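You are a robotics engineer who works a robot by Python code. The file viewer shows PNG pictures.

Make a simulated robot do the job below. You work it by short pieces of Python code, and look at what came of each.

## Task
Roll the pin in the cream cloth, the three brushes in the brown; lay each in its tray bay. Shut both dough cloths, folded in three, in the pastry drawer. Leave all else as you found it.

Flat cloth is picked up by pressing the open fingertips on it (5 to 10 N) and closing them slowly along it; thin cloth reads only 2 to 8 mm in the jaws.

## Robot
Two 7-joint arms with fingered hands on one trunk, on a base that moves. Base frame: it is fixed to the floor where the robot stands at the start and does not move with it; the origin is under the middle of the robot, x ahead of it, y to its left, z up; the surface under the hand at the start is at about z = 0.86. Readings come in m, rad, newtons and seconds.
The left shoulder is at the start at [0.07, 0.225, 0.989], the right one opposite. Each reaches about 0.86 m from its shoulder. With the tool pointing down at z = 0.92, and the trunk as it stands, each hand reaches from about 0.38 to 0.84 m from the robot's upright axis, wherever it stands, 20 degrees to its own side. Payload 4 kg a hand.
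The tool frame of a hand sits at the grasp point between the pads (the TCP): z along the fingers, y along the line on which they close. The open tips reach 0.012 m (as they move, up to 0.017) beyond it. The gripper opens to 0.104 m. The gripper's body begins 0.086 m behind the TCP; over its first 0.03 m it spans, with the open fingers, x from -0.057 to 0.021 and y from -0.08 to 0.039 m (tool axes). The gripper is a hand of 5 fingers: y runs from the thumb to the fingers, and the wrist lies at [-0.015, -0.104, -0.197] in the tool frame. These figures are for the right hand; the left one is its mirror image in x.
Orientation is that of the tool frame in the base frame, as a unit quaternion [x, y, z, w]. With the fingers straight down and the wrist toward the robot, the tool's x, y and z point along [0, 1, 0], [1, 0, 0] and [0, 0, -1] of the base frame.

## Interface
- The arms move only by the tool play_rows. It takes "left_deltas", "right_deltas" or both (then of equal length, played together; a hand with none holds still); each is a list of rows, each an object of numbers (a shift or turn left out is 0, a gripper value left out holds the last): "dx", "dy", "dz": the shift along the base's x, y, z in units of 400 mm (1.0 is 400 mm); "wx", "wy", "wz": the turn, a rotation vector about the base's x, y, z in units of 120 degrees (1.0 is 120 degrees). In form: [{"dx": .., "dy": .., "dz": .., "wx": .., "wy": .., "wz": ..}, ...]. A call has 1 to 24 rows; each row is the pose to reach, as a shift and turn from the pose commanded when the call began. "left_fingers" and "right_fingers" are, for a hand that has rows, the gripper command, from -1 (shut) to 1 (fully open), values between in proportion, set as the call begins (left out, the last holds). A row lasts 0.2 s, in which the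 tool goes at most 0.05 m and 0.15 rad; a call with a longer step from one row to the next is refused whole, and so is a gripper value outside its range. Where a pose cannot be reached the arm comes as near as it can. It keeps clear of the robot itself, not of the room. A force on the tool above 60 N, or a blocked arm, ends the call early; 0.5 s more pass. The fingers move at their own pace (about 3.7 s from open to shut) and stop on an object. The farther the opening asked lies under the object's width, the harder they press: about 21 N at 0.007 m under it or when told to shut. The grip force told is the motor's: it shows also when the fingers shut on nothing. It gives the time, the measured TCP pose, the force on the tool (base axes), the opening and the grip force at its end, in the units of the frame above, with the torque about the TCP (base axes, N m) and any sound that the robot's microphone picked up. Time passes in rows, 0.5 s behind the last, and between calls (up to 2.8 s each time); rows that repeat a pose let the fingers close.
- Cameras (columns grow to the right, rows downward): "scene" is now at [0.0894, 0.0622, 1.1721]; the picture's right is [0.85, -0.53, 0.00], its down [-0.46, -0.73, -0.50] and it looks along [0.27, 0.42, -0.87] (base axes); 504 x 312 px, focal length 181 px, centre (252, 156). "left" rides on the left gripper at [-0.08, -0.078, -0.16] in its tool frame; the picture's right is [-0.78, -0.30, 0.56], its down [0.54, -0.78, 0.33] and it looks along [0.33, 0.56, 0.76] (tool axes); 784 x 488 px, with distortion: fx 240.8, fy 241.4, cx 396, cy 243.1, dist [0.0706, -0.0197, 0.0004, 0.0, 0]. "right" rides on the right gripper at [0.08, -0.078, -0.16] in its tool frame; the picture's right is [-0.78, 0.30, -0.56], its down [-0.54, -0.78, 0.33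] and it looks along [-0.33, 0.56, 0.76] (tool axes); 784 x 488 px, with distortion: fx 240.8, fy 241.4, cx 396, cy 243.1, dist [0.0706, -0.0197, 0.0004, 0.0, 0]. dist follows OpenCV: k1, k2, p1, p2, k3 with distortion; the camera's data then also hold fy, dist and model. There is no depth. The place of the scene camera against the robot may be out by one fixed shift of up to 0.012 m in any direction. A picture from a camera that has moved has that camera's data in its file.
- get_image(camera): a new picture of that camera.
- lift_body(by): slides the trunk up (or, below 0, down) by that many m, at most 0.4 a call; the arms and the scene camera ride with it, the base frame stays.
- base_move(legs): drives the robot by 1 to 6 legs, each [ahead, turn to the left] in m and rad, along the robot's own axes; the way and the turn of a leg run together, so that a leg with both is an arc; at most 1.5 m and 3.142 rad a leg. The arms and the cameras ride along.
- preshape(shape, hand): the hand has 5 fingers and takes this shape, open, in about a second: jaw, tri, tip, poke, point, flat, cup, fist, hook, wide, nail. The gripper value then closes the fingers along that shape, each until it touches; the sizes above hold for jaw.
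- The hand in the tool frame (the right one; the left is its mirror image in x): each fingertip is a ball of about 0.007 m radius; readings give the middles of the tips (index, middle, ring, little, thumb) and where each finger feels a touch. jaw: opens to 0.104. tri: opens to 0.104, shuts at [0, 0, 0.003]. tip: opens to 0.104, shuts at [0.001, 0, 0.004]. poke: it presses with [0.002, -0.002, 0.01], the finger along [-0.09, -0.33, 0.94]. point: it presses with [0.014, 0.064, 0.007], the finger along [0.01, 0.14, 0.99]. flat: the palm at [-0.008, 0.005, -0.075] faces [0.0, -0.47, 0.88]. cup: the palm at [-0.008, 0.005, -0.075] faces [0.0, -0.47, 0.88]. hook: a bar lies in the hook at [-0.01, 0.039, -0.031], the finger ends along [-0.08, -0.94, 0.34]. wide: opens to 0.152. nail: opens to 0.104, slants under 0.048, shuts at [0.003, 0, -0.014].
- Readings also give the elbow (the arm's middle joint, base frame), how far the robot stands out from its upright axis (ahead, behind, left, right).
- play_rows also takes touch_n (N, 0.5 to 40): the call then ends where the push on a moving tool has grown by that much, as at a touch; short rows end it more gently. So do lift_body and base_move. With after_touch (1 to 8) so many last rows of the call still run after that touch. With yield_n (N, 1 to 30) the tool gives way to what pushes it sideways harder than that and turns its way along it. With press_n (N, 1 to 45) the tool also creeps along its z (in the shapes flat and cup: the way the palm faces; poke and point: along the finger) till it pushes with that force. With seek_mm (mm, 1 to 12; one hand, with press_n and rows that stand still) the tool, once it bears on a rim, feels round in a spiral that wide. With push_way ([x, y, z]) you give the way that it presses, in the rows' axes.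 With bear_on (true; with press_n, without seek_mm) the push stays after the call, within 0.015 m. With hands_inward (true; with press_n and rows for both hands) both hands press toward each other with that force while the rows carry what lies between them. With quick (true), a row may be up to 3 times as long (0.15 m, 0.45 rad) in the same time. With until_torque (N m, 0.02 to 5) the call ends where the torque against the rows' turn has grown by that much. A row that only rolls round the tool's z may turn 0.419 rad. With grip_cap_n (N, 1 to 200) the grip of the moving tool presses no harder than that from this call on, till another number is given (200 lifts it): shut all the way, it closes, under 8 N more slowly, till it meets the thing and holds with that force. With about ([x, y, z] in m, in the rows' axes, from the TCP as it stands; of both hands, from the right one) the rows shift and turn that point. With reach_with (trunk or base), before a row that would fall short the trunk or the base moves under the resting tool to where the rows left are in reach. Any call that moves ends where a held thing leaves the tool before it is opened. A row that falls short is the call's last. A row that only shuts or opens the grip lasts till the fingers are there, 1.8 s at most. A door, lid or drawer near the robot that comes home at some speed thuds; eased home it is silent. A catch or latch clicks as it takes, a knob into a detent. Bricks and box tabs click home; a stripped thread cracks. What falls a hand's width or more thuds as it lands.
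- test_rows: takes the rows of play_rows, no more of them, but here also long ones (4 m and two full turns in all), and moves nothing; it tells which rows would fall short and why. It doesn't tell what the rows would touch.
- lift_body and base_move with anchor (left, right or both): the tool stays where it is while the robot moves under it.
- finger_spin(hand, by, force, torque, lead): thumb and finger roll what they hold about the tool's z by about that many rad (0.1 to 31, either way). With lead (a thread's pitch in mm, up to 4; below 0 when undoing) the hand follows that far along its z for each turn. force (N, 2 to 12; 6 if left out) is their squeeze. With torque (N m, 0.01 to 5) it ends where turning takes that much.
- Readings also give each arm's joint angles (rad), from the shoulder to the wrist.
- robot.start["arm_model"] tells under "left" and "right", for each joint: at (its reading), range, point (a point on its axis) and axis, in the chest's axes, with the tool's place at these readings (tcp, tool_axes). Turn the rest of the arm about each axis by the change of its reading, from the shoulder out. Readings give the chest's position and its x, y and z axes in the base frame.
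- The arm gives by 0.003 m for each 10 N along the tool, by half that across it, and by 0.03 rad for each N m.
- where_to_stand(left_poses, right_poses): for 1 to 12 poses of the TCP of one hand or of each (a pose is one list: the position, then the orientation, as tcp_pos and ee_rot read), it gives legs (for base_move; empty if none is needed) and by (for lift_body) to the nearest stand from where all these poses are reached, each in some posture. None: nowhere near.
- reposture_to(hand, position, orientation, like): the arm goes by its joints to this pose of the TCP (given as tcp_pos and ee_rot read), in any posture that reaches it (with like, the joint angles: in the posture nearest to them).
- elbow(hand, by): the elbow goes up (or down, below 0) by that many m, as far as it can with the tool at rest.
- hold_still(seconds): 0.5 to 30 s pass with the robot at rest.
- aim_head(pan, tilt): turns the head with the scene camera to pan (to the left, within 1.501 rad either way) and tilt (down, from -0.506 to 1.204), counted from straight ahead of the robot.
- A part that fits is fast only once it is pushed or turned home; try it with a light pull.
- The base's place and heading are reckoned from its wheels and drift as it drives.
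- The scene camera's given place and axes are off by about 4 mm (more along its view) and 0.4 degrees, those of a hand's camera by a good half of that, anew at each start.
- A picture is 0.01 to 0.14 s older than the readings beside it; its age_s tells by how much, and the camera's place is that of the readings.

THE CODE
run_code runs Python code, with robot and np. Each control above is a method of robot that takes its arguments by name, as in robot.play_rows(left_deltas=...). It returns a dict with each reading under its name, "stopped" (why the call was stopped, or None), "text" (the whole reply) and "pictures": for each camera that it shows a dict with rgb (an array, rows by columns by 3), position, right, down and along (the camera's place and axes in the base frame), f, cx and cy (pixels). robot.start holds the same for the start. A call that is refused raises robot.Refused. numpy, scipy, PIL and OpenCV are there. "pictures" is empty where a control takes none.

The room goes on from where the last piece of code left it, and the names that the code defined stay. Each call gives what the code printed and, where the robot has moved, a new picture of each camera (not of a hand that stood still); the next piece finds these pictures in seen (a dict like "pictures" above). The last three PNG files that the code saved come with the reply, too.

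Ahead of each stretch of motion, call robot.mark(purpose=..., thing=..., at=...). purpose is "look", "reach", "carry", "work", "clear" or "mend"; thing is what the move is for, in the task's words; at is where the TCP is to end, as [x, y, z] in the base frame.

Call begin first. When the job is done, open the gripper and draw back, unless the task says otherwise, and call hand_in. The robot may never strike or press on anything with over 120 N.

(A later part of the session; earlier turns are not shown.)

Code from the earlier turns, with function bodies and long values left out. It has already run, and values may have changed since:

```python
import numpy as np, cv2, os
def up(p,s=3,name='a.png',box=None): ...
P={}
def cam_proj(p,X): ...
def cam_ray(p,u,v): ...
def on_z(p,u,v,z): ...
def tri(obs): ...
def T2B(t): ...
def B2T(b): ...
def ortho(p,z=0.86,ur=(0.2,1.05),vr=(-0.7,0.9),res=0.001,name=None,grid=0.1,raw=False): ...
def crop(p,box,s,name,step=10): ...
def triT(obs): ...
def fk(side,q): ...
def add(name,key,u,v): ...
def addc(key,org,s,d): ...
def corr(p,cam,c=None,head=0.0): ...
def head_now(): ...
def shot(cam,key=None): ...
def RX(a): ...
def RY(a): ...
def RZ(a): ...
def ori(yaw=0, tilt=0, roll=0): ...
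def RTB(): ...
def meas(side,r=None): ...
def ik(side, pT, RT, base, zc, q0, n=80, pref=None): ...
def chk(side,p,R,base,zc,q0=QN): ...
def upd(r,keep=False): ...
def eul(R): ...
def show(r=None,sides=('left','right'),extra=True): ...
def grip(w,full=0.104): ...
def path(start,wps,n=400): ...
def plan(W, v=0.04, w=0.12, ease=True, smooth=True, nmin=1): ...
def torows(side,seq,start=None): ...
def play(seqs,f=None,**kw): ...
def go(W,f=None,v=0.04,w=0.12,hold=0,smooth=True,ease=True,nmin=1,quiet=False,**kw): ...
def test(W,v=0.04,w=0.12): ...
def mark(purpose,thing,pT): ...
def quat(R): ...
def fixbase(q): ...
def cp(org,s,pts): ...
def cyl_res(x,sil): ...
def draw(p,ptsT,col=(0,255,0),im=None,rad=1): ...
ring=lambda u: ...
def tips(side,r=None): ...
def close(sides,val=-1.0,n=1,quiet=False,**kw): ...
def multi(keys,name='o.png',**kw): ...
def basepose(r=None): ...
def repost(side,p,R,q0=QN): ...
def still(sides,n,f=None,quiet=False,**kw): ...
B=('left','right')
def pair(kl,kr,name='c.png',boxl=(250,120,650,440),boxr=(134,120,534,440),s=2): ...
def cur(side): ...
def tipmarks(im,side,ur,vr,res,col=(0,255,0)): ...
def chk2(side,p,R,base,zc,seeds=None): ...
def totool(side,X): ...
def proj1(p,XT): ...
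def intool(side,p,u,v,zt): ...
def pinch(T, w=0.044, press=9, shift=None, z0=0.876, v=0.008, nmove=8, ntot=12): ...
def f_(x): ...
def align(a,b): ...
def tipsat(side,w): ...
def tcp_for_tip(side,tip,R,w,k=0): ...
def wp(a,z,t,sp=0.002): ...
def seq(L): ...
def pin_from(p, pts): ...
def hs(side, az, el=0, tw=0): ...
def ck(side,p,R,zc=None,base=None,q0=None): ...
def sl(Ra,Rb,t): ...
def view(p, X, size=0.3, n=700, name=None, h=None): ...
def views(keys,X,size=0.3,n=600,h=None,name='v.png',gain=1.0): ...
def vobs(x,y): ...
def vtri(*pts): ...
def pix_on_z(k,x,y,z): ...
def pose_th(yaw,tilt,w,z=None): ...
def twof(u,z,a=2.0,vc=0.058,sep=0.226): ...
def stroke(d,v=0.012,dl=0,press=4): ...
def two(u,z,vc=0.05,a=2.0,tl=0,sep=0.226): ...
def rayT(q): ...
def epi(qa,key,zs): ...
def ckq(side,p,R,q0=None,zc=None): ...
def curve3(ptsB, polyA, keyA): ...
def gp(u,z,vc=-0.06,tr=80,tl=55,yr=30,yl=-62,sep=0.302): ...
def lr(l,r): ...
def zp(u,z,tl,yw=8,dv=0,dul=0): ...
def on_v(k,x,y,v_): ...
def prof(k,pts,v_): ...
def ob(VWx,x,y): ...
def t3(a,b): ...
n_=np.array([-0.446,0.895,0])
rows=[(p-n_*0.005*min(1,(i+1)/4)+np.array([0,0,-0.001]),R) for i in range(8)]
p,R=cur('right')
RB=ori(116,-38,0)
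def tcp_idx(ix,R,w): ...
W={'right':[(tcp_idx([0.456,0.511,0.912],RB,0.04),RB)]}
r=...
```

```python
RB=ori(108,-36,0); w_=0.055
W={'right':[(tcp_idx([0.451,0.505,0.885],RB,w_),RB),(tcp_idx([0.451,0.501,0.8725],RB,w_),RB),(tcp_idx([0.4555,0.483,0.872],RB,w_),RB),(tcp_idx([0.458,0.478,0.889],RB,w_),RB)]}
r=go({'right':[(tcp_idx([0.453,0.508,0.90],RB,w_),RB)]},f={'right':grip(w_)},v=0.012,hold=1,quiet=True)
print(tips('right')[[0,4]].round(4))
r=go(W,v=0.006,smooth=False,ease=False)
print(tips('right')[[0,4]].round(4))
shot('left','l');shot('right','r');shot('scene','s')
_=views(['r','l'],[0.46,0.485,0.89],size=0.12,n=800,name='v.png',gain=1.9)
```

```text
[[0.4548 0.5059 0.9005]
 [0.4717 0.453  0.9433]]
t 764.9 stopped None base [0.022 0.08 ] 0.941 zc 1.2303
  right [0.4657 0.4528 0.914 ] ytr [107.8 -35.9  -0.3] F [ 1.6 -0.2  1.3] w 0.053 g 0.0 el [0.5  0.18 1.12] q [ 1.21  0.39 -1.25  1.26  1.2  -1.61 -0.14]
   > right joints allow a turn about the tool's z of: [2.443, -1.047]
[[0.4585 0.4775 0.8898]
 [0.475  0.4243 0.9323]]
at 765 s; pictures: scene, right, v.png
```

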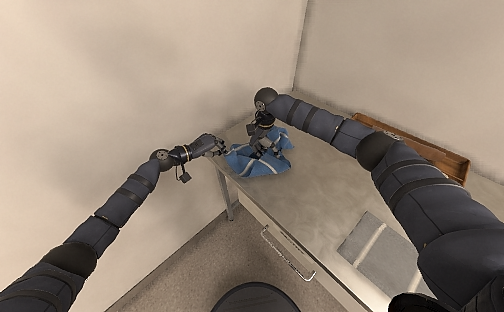

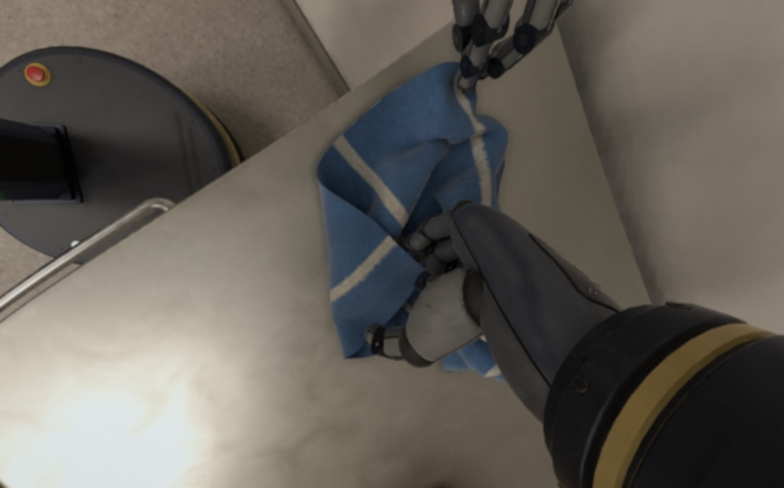

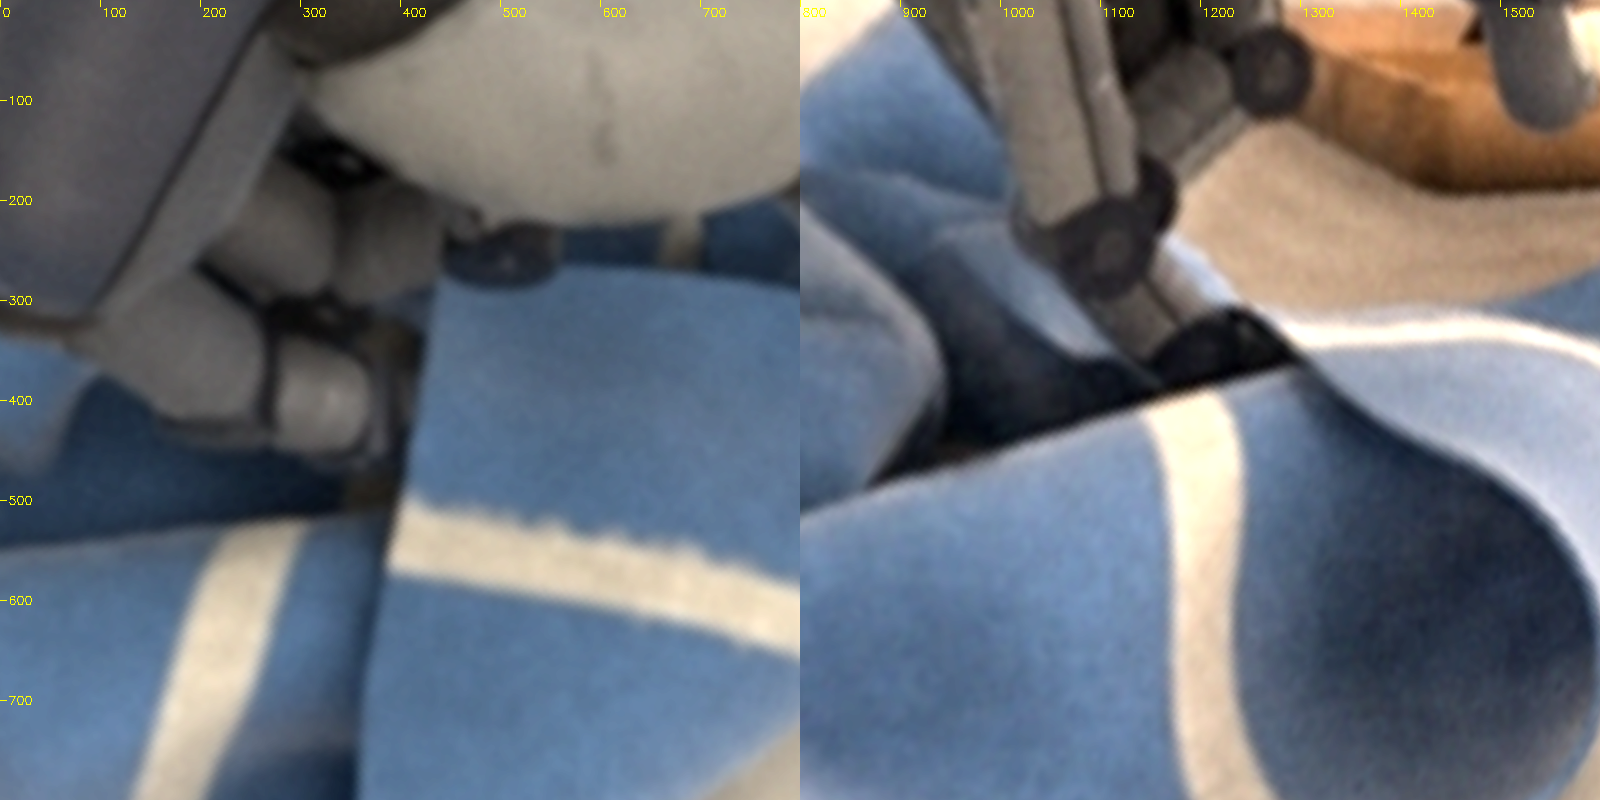

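```python
p,R=cur('right')
rows=[(p+R[:,1]*0.025*min(1,(i+1)/9)+np.array([0.002,0,0.003])*min(1,(i+1)/9),R) for i in range(13)]
r=play({'right':rows},{'right':-1}); show(r,('right',))
p,R=cur('right')
mark('carry','blue dough cloth',[0.45,0.3,1.2])
r=go({'right':[(p+np.array([-0.003,-0.015,0.04]),ori(95,-18))]},v=0.015)
shot('left','l');shot('right','r');shot('scene','s')
_=views(['r','l'],[0.46,0.47,0.92],size=0.16,n=800,name='v.png',gain=1.8)
```

```text
t 768.0 stopped None base [0.022 0.08 ] 0.941 zc 1.2303
  right [0.4613 0.4719 0.9024] ytr [107.8 -35.9  -0.3] F [ 2.8 -1.   1.4] w 0.0 g 21.3 el [0.49 0.2  1.12] q [ 1.21  0.32 -1.26  1.15  1.18 -1.58 -0.17]
   > left_mean force: [1.83, 0.2, 0.76]
   > right_mean force: [2.97, 0.06, 1.41]
   > right joints allow a turn about the tool's z of: [2.094, -0.698]
t 769.6 stopped None base [0.022 0.08 ] 0.941 zc 1.2288
  right [0.4583 0.4569 0.942 ] ytr [ 95.3 -18.1   0.2] F [0.8 1.7 0. ] w 0.0 g 21.0 el [0.53 0.12 1.12] q [ 1.14  0.58 -1.14  1.57  1.16 -1.41  0.15]
   > right joints allow a turn about the tool's z of: [2.793, -1.571]
at 770 s; pictures: scene, right, v.png
```

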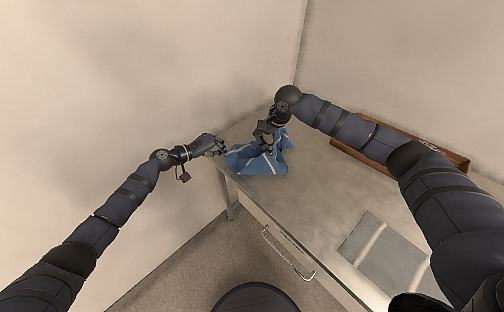

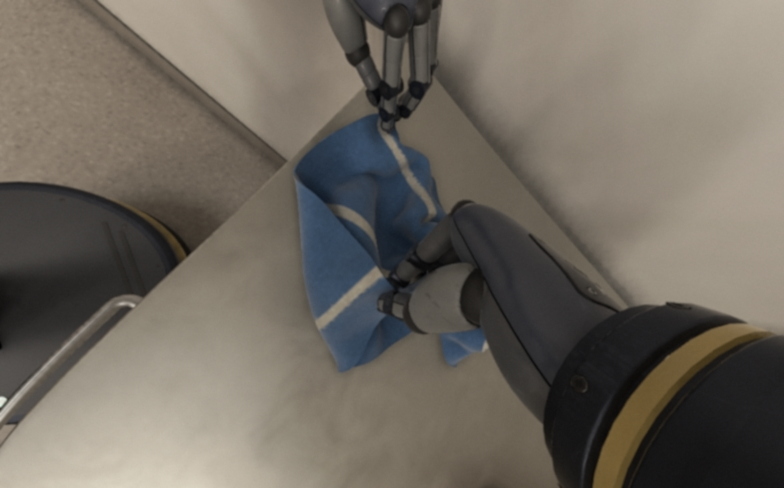

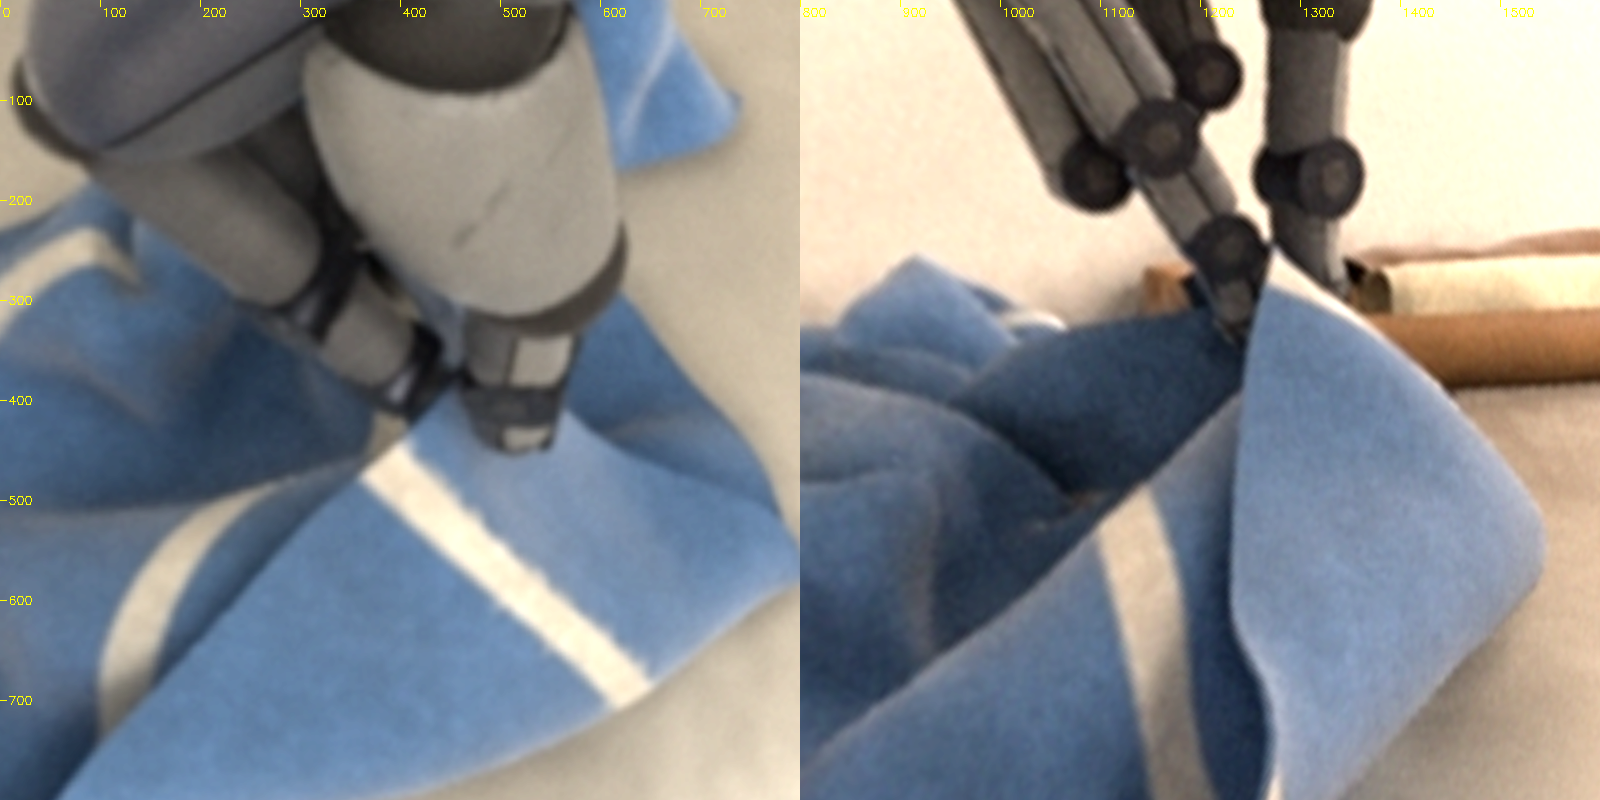

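```python
W={'left':[([0.365,0.59,1.0],ori(0,40)),([0.35,0.56,1.2],ori(25,38)),([0.335,0.535,1.39],ori(44,36))],
   'right':[([0.48,0.39,1.02],ori(75,0)),([0.52,0.37,1.2],ori(65,22)),([0.543,0.383,1.39],ori(62,36))]}
r=test(W,v=0.03)
if 'every row is in reach' in r['text']:
    mark('carry','blue dough cloth',[0.44,0.46,1.39])
    r=go(W,v=0.03,hold=2)
    shot('left','l');shot('right','r');shot('scene','s')
```

```text
TEST 19 every row is in reach
left fingertips at the last pose, as now bent (base frame): [[0.153, 0.615, 1.389], [0.134, 0.621, 1.388], [0.119, 0.626, 1.39], [0.105, 0.629, 1.401], [0.142, 0.614, 1.388]]
right fingertips at the last pose, as now bent (base frame): [[0.388, 0.544, 1.39], [0.393, 0.501, 1.437], [0.407, 0.492, 1.44], [0.419, 0.486, 1.444], [0.389, 0.532, 1.381]]
t 774.1 stopped None base [0.022 0.08 ] 0.941 zc 1.2286
  left [0.3353 0.5347 1.3902] ytr [43.6 36.4  0.1] F [ 2.6 -0.5 -0.4] w 0.0 g 20.7 el [0.02 0.57 1.27] q [ 1.66  0.23 -0.77  1.85  0.57 -1.82  0.86]
  right [0.5435 0.3832 1.3899] ytr [61.7 36.1  0.1] F [-0.1 -1.9 -0.4] w 0.0 g 21.3 el [0.57 0.03 1.25] q [ 1.61  0.9  -0.67  1.96  1.   -1.52  0.67]
   > left_mean force: [2.4, 1.04, 0.41]
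   > right_mean force: [0.59, -1.67, -0.5]
   > left joints allow a turn about the tool's z of: [3.491, -2.443]
   > right joints allow a turn about the tool's z of: [2.618, -3.316]
at 775 s; pictures: scene, right, left
```

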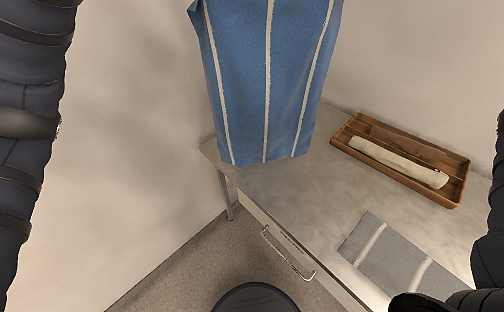

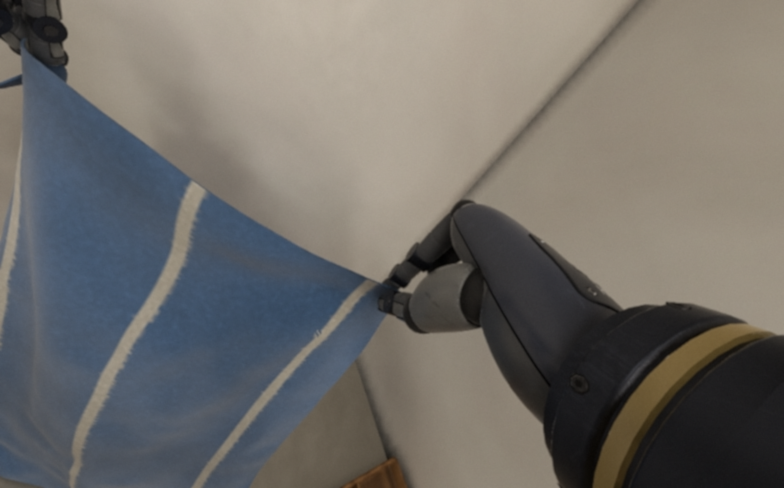

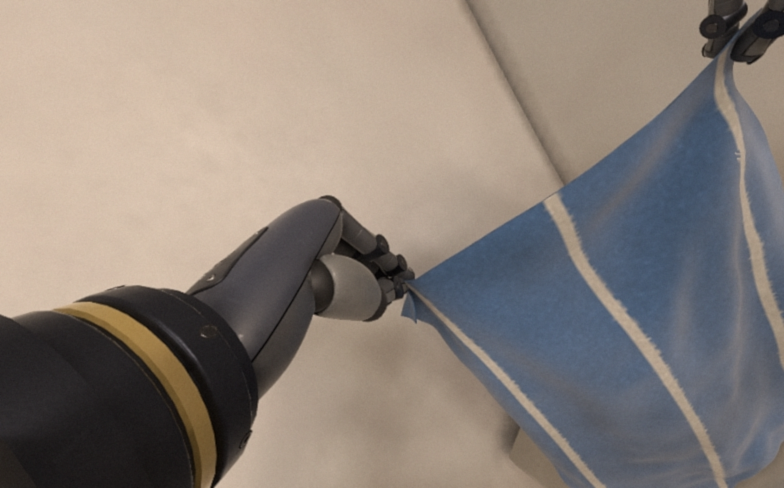

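```python
pl,_=cur('left'); pr,_=cur('right')
e=(pl-pr); e[2]=0; e/=np.linalg.norm(e); nn=np.array([e[1],-e[0],0])
def onplane(k,x,y):
    p=P[k]; d=cam_ray(p,x,y); o=B2T(np.array(p['position'])); d=B2T(np.array(p['position'])+d)-o
    t=np.dot(pr-o,nn)/np.dot(d,nn); X=o+t*d; return np.array([np.dot(X-pr,e),X[2]]).round(3)
crop(P['s'],(170,0,370,190),5,'a.png',step=20)
for q in [(222,163),(233,165),(264,162),(293,157),(306,153),(187,8),(345,2)]: print(q,onplane('s',*q))
_=views(['l','r'],pl+np.array([0,0,-0.02]),size=0.14,n=600,name='v.png',gain=1.6)
_=views(['l','r'],pr+np.array([0,0,-0.02]),size=0.14,n=600,name='w.png',gain=1.6)
```

```text
(222, 163) [0.284 0.923]
(233, 165) [0.247 0.903]
(264, 162) [0.131 0.897]
(293, 157) [0.02  0.905]
(306, 153) [-0.028  0.918]
(187, 8) [0.288 1.354]
(345, 2) [-0.005  1.353]
at 775 s; pictures: a.png, v.png, w.png
```

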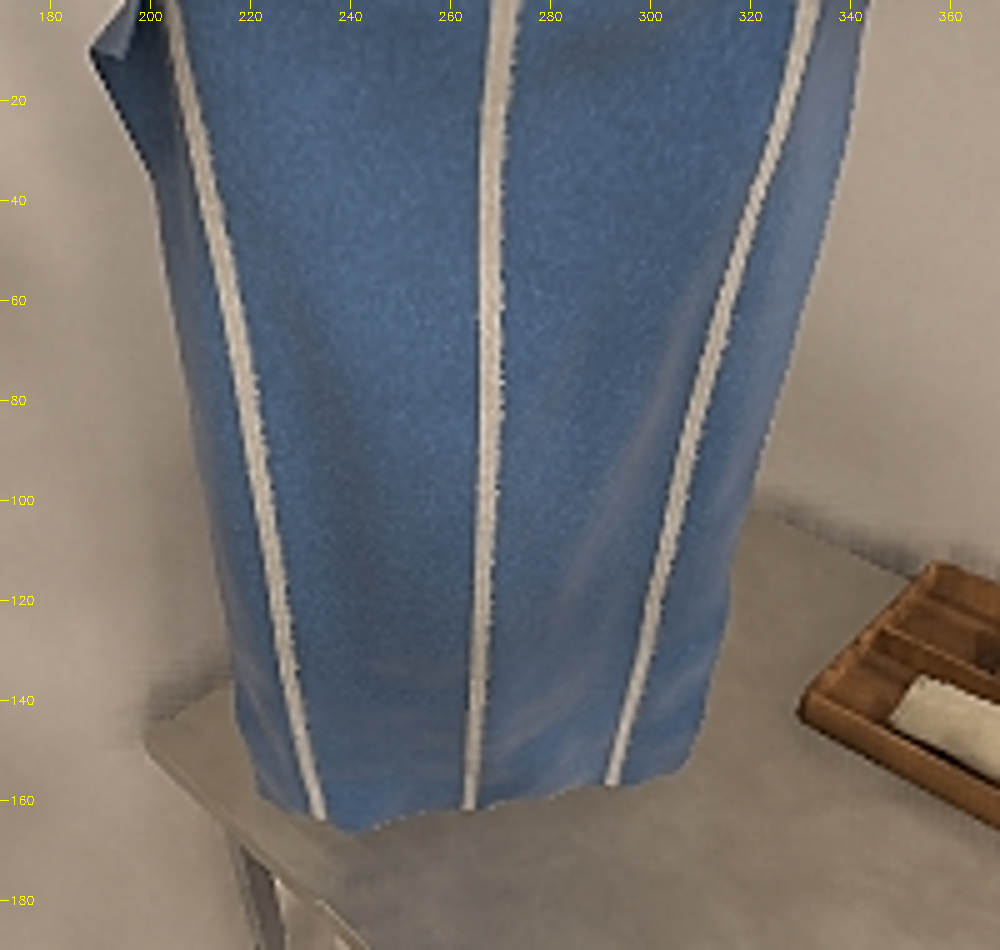

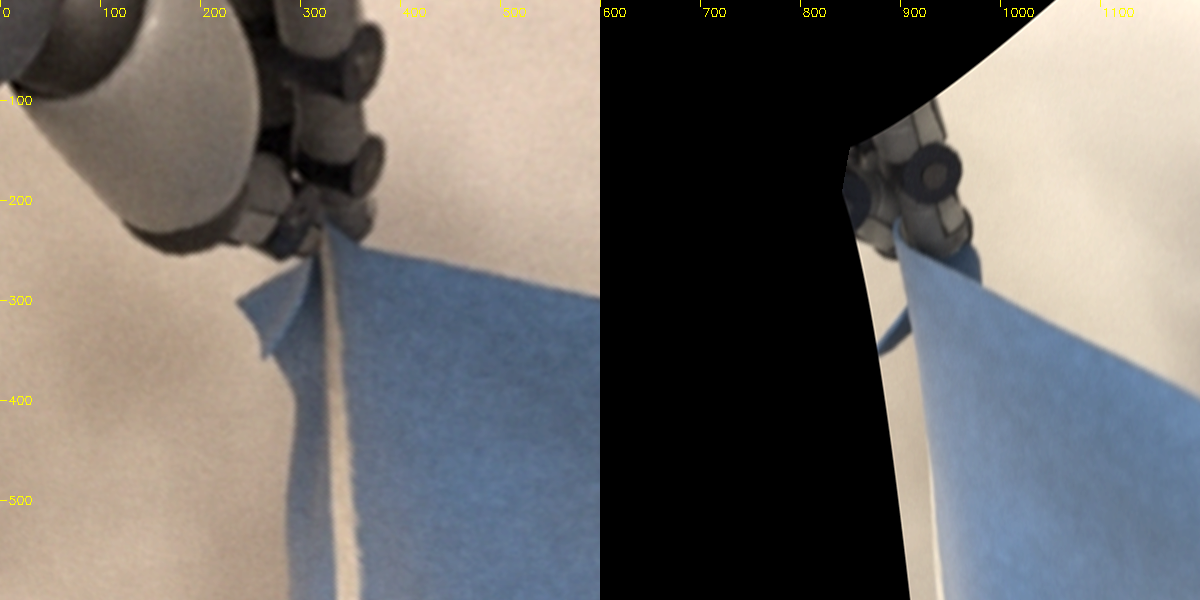

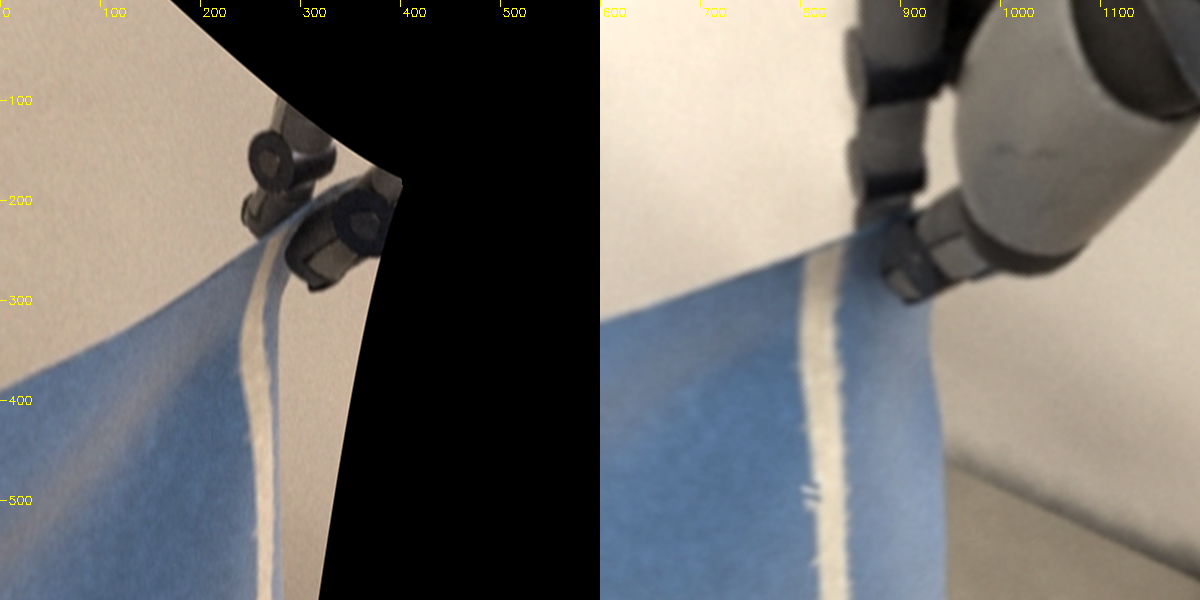

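```python
mark('carry','blue dough cloth',[0.565,0.31,1.39])
r=upd(robot.base_move(legs=[[0.0,-0.38]])); show()
r=upd(robot.base_move(legs=[[0.0,-0.36],[-0.16,0.0]],anchor='both')); show()
upd(robot.aim_head(pan=0.2,tilt=0.7))
shot('left','l');shot('right','r');shot('scene','s')
```

```text
t 776.4 stopped None base [0.023 0.079] 0.572 zc 1.2286
  left [0.4786 0.3907 1.3901] ytr [22.5 36.4  0.1] F [ 1.5 -0.1  0.2] w 0.0 g 21.1 el [0.2  0.53 1.27] q [ 1.66  0.23 -0.77  1.85  0.56 -1.82  0.86]
  right [0.6168 0.1735 1.3905] ytr [40.3 36.1  0.2] F [-1.5 -0.7  0. ] w 0.0 g 21.1 el [ 0.52 -0.17  1.25] q [ 1.61  0.9  -0.66  1.96  1.01 -1.52  0.67]
t 783.4 stopped None base [-0.137  0.047] 0.21 zc 1.2285
  left [0.4757 0.3922 1.3897] ytr [22.8 36.3 -0.1] F [ 1.   0.3 -0.3] w 0.0 g 21.0 el [0.13 0.5  1.27] q [ 1.69  0.54 -0.88  1.58  0.53 -1.59  0.79]
  right [0.615  0.1759 1.3908] ytr [40.7 36.1  0. ] F [ 0.4 -0.4  0.2] w 0.0 g 21.1 el [ 0.3  -0.14  1.29] q [ 1.73  0.2  -0.83  0.93  1.   -1.01  0.14]
at 785 s; pictures: scene, right, left
```

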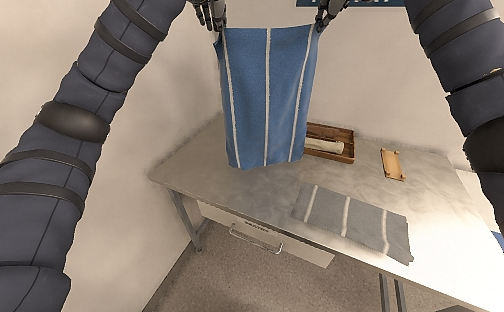

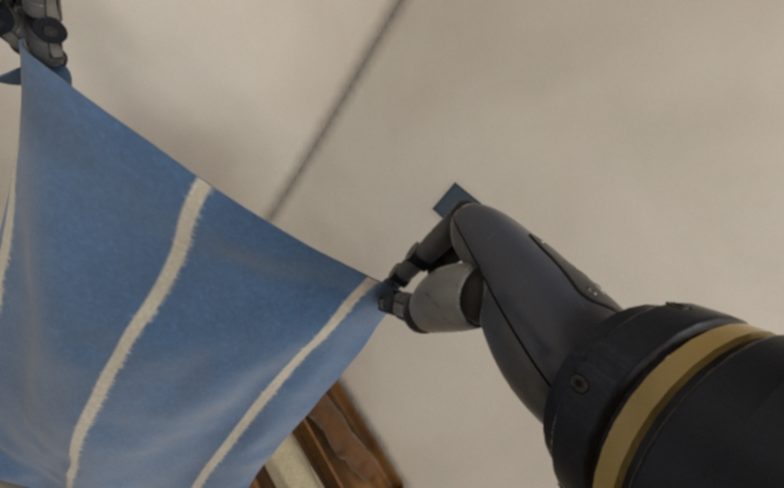

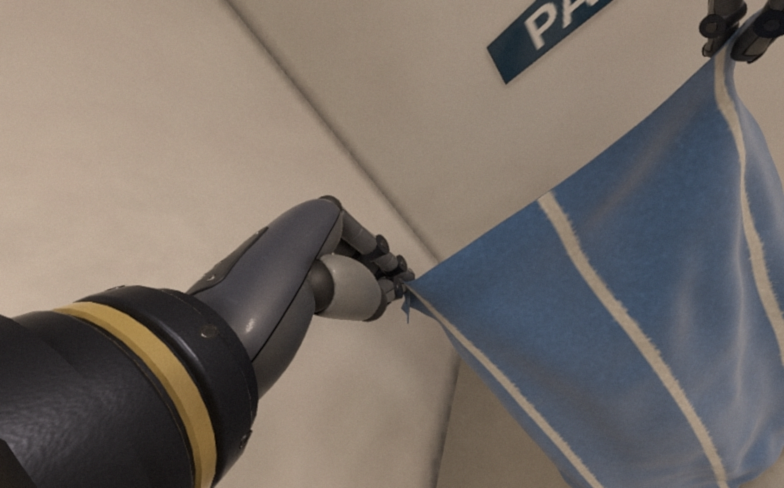

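```python
vL,vR=0.446,0.186
W={s:[zp(0.565,1.385,43)[s]] for s in B}
r=test(W,v=0.02)
if 'every row is in reach' in r['text']:
    r=go(W,v=0.015,w=0.06,hold=5)
    shot('left','l');shot('right','r');shot('scene','s')
    multi(['s'],z=0.86,ur=(0.2,1.05),vr=(-0.5,0.8),res=0.0012,grid=0.1,name='o.png')
    _=views(['s','l','r'],[0.565,0.316,0.92],size=0.45,n=650,name='v.png',gain=1.4)
```

```text
TEST 7 every row is in reach
left fingertips at the last pose, as now bent (base frame): [[0.396, 0.599, 1.384], [0.39, 0.617, 1.383], [0.384, 0.632, 1.384], [0.375, 0.645, 1.395], [0.39, 0.607, 1.384]]
right fingertips at the last pose, as now bent (base frame): [[0.477, 0.363, 1.386], [0.44, 0.332, 1.428], [0.442, 0.315, 1.43], [0.443, 0.302, 1.434], [0.47, 0.356, 1.377]]
t 788.8 stopped None base [-0.137  0.047] 0.21 zc 1.2288
  left [0.565  0.4459 1.3849] ytr [-7.9 42.9 -0.1] F [ 2.6 -2.9 -1.1] w 0.0 g 20.8 el [0.13 0.5  1.25] q [ 1.59  0.56 -0.7   1.1   1.09 -0.94 -0.  ]
  right [0.5643 0.186  1.3858] ytr [ 8.2 43.  -0.1] F [ 1.7 -1.5 -1.8] w 0.0 g 21.1 el [ 0.3  -0.12  1.29] q [ 1.74  0.13 -1.05  1.3   0.33 -1.43  0.96]
   > left_mean force: [3.25, -1.64, -1.06]
   > right_mean force: [1.97, -1.21, -1.56]
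   > left joints allow a turn about the tool's z of: [0.698, -1.92]
   > right joints allow a turn about the tool's z of: [1.047, -1.745]
at 789 s; pictures: scene, right, left, o.png, v.png
```

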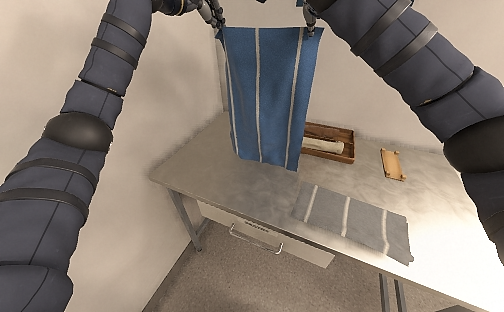

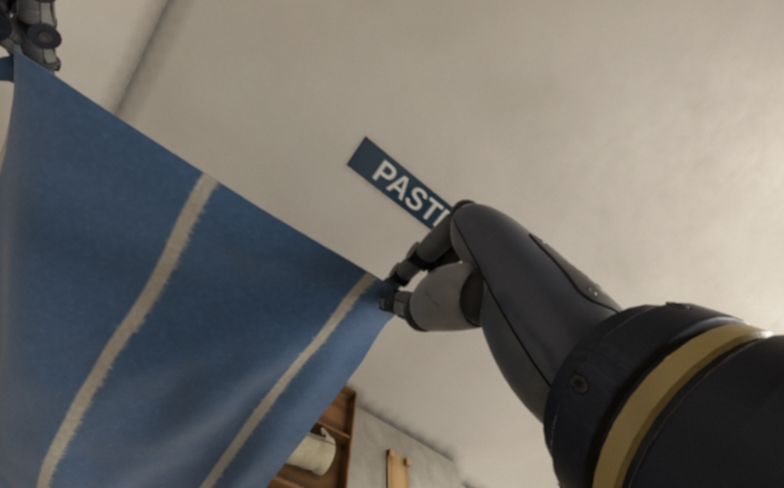

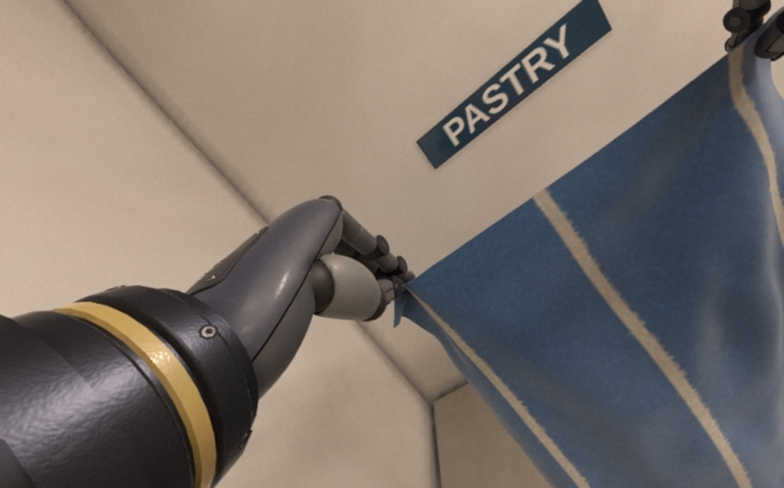

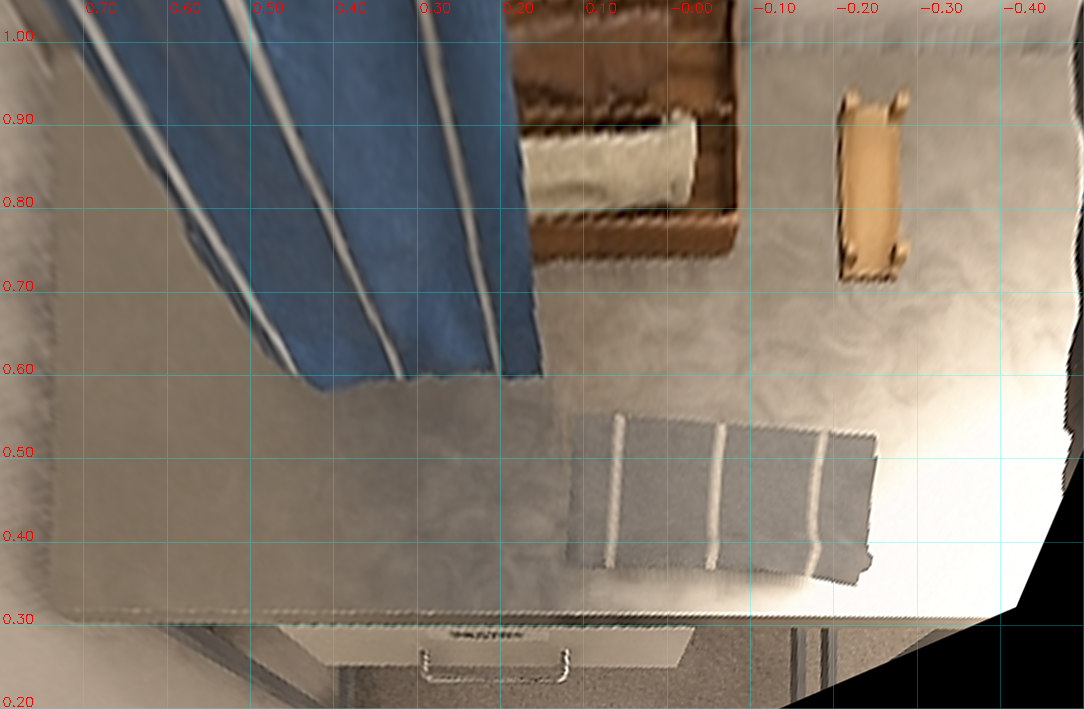

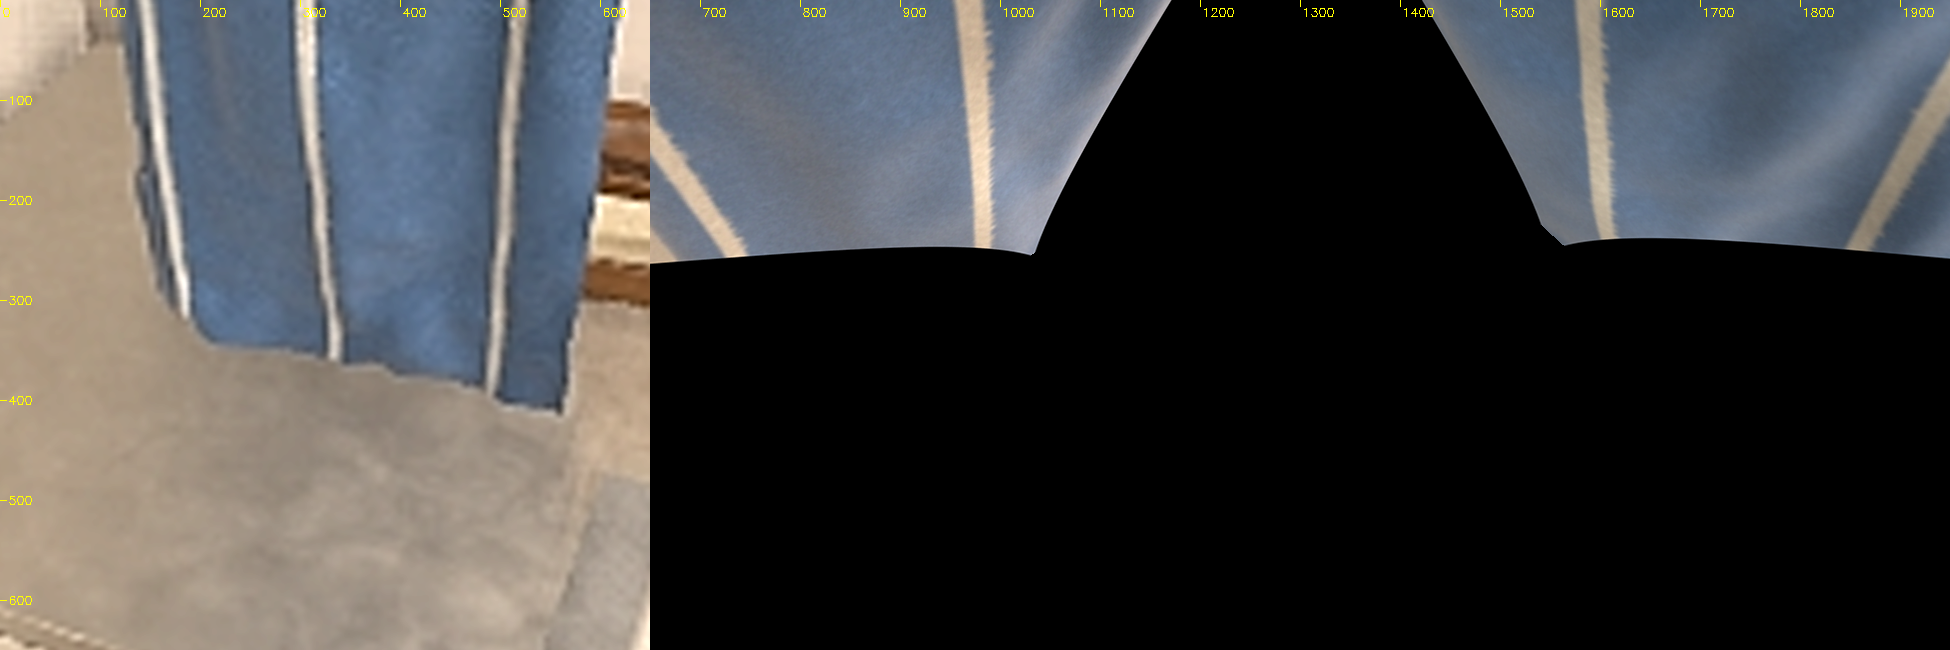

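```python
path=[(0.535,1.348,42),(0.47,1.325,40),(0.412,1.279,36),(0.344,1.222,32)]
W=seq([zp(*q) for q in path])
r=test(W,v=0.02)
if 'every row is in reach' in r['text']:
    mark('work','blue dough cloth',[0.39,0.316,0.893])
    r=go(W,v=0.02,hold=1)
    shot('left','l');shot('right','r');shot('scene','s')
    _=views(['s','l','r'],[0.44,0.316,0.88],size=0.5,n=650,name='v.png',gain=1.4)
```

```text
Traceback (most recent call last):
  File "code272", line 3, in <module>
    r=test(W,v=0.02)
  File "code14", line 79, in test
    seqs=plan(W,v,w); N=len(next(iter(seqs.values()))); ii=np.unique(np.linspace(0,N-1,min(N,24)).round().astype(int))
  File "code14", line 33, in plan
    D={s:path(cur(s),W[s]) for s in W}; K=len(next(iter(W.values())))
         ~~~~^^^^^^^^^^^^^
TypeError: 'list' object is not callable
at 789 s; pictures: none, as the robot has not moved
```

```python
import linecache
src=''.join(linecache.getlines('code14'))
i=src.find('def path'); j=src.find('\ndef ',i+5)
print(src[i:j])
exec(src[i:j],globals())
```

```text
at 789 s; pictures: none, as the robot has not moved
```

```python
zq=[(0.535,1.348,42),(0.47,1.325,40),(0.412,1.279,36),(0.344,1.222,32)]
W=seq([zp(*q) for q in zq])
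r=test(W,v=0.02)
if 'every row is in reach' in r['text']:
    mark('work','blue dough cloth',[0.39,0.316,0.893])
    r=go(W,v=0.02,hold=1)
    shot('left','l');shot('right','r');shot('scene','s')
    _=views(['s','l','r'],[0.44,0.316,0.88],size=0.5,n=650,name='v.png',gain=1.4)
```

```text
TEST 15 every row is in reach
left fingertips at the last pose, as now bent (base frame): [[0.186, 0.527, 1.22], [0.181, 0.545, 1.22], [0.175, 0.56, 1.222], [0.168, 0.573, 1.233], [0.181, 0.536, 1.221]]
right fingertips at the last pose, as now bent (base frame): [[0.269, 0.291, 1.221], [0.239, 0.264, 1.271], [0.241, 0.247, 1.274], [0.243, 0.235, 1.279], [0.261, 0.284, 1.214]]
t 793.0 stopped None base [-0.137  0.047] 0.21 zc 1.2287
  left [0.3439 0.4456 1.2222] ytr [-8.3 32.3 -0. ] F [ 1.7 -1.9  0.9] w 0.0 g 20.7 el [-0.09  0.61  1.19] q [ 1.01  1.31 -0.57  2.09  1.23 -0.9   0.43]
  right [0.3433 0.1856 1.2222] ytr [ 7.9 32.   0.2] F [-0.9 -1.6 -1.1] w 0.0 g 21.0 el [ 0.29 -0.13  1.33] q [ 1.87  0.19 -1.47  2.06  0.73 -1.93  1.72]
   > left joints allow a turn about the tool's z of: [3.316, -2.443]
   > right joints allow a turn about the tool's z of: [1.222, -4.538]
at 794 s; pictures: scene, right, left, v.png
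```

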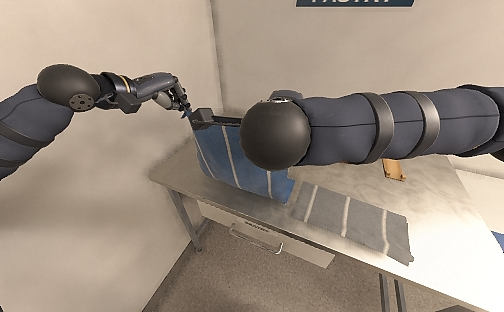

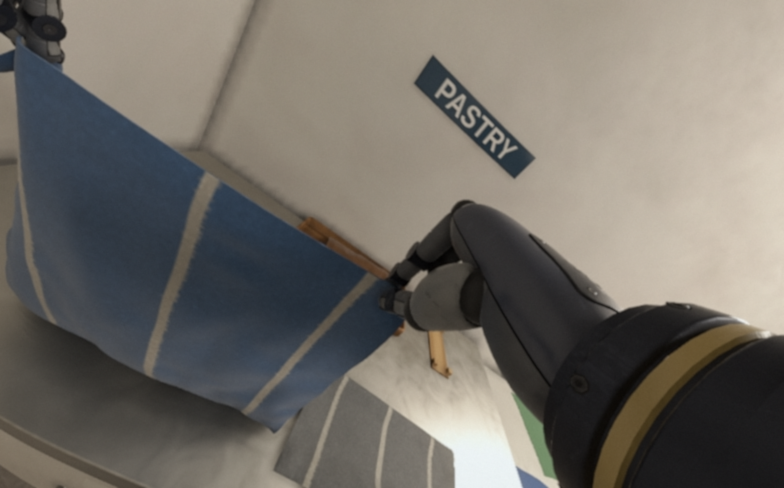

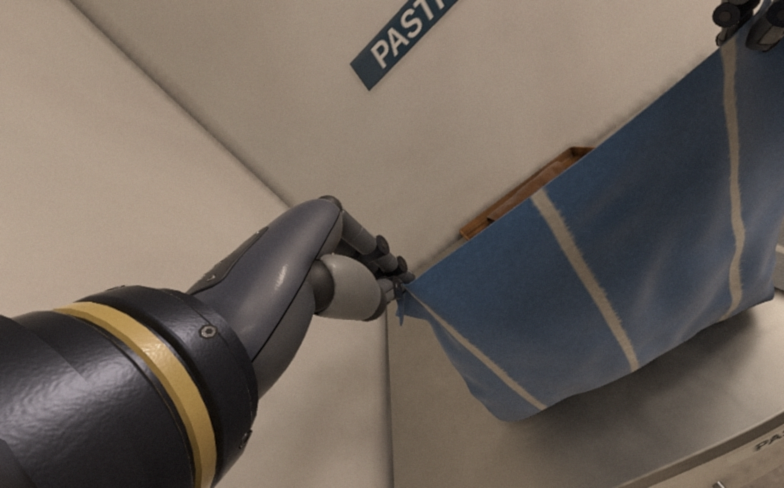

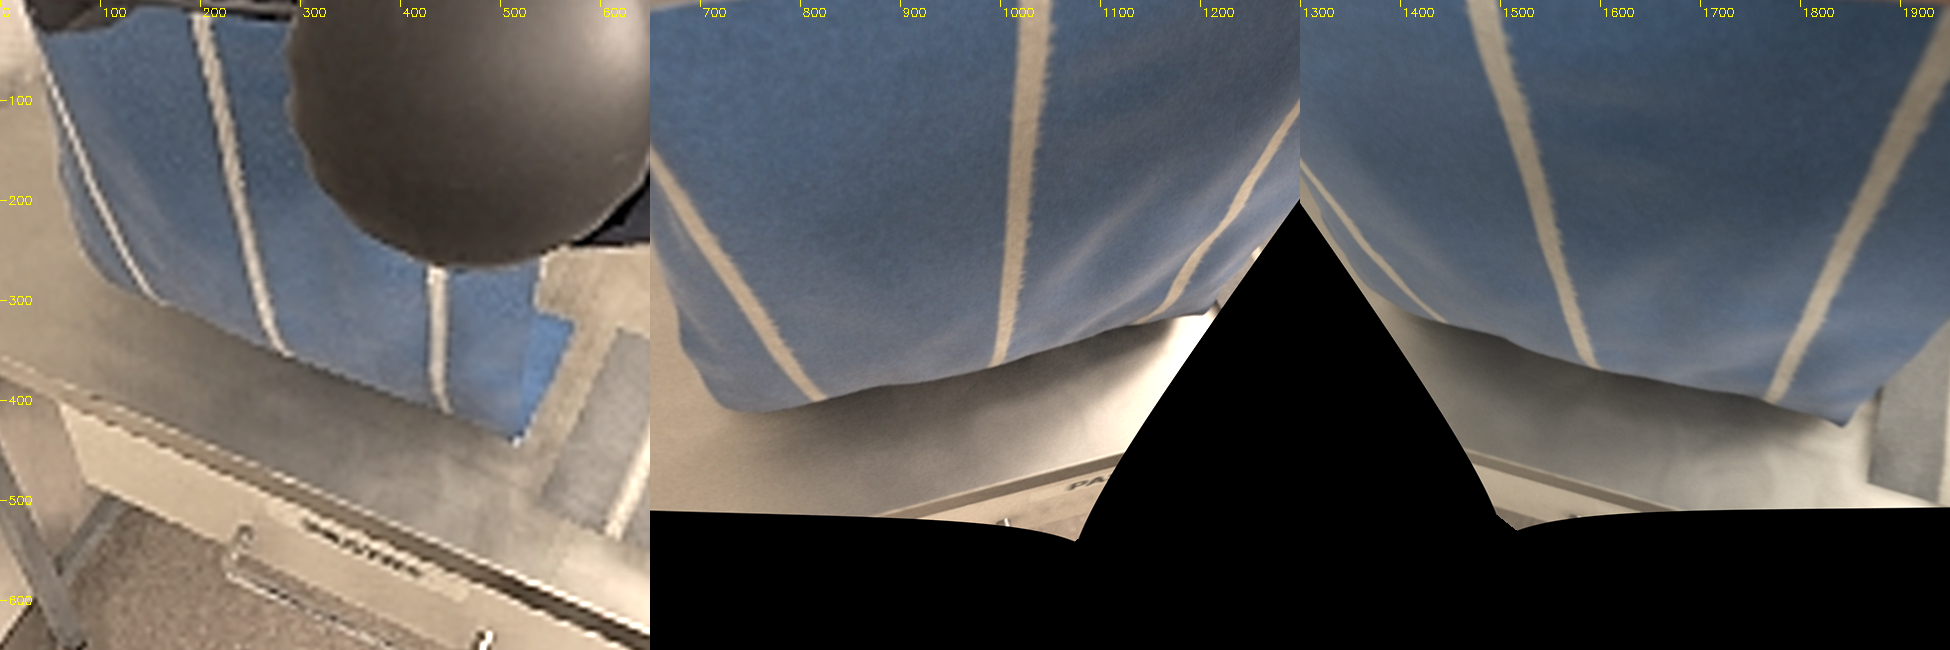

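```python
def onz(q,z):
    o,d=rayT(q); return (o+d*(z-o[2])/d[2]).round(3)
print('far right corner',onz((572,322),0.863))
print('bend right',vtri((515,445),(1205,313),(1842,426)))
print('bend s3',vtri((443,410),(1150,322),(1772,398)))
print('bend s2',vtri((283,353),(997,365),(1590,367)))
print('bend s1',vtri((157,302),(818,400),(1440,320)))
```

```text
far right corner [0.541 0.146 0.863]
bend right (array([0.3956, 0.1474, 0.889 ]), array([1.1, 3.3, 0.9]))
bend s3 (array([0.3913, 0.1991, 0.9063]), array([1.6, 2.2, 3.9]))
bend s2 (array([0.3782, 0.3187, 0.9184]), array([1.2, 4. , 3.8]))
bend s1 (array([0.3977, 0.4415, 0.8938]), array([1.2, 2.6, 5.9]))
at 794 s; pictures: none, as the robot has not moved
```

```python
zq=[(0.371,1.208,32),(0.448,1.133,30),(0.516,1.065,30),(0.556,1.043,30)]
W=seq([zp(*q) for q in zq])
r=test(W,v=0.02)
if 'every row is in reach' in r['text']:
    r=go(W,v=0.02,hold=1)
    shot('left','l');shot('right','r');shot('scene','s')
    _=views(['s','l','r'],[0.46,0.316,0.89],size=0.5,n=650,name='v.png',gain=1.4)
```

```text
TEST 16 every row is in reach
left fingertips at the last pose, as now bent (base frame): [[0.386, 0.596, 1.04], [0.383, 0.615, 1.04], [0.375, 0.63, 1.042], [0.369, 0.643, 1.054], [0.382, 0.605, 1.042]]
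right fingertips at the last pose, as now bent (base frame): [[0.47, 0.361, 1.041], [0.442, 0.334, 1.093], [0.444, 0.318, 1.097], [0.446, 0.305, 1.101], [0.462, 0.353, 1.035]]
t 797.9 stopped None base [-0.137  0.047] 0.21 zc 1.2286
  left [0.5556 0.4463 1.0431] ytr [-7.7 29.9  0.3] F [ 2.1 -2.5 -0.8] w 0.0 g 21.2 el [0.07 0.53 1.1 ] q [ 1.03  0.7  -0.84  1.31  0.97 -0.62  0.1 ]
  right [0.5553 0.1862 1.0431] ytr [ 7.8 30.2 -0. ] F [-1.  -1.4 -0.5] w 0.0 g 21.0 el [ 0.31 -0.15  1.23] q [ 1.57  0.26 -1.78  1.48  0.38 -1.24  1.67]
   > left joints allow a turn about the tool's z of: [1.222, -2.443]
   > right joints allow a turn about the tool's z of: [1.571, -1.047]
at 798 s; pictures: scene, right, left, v.png
```

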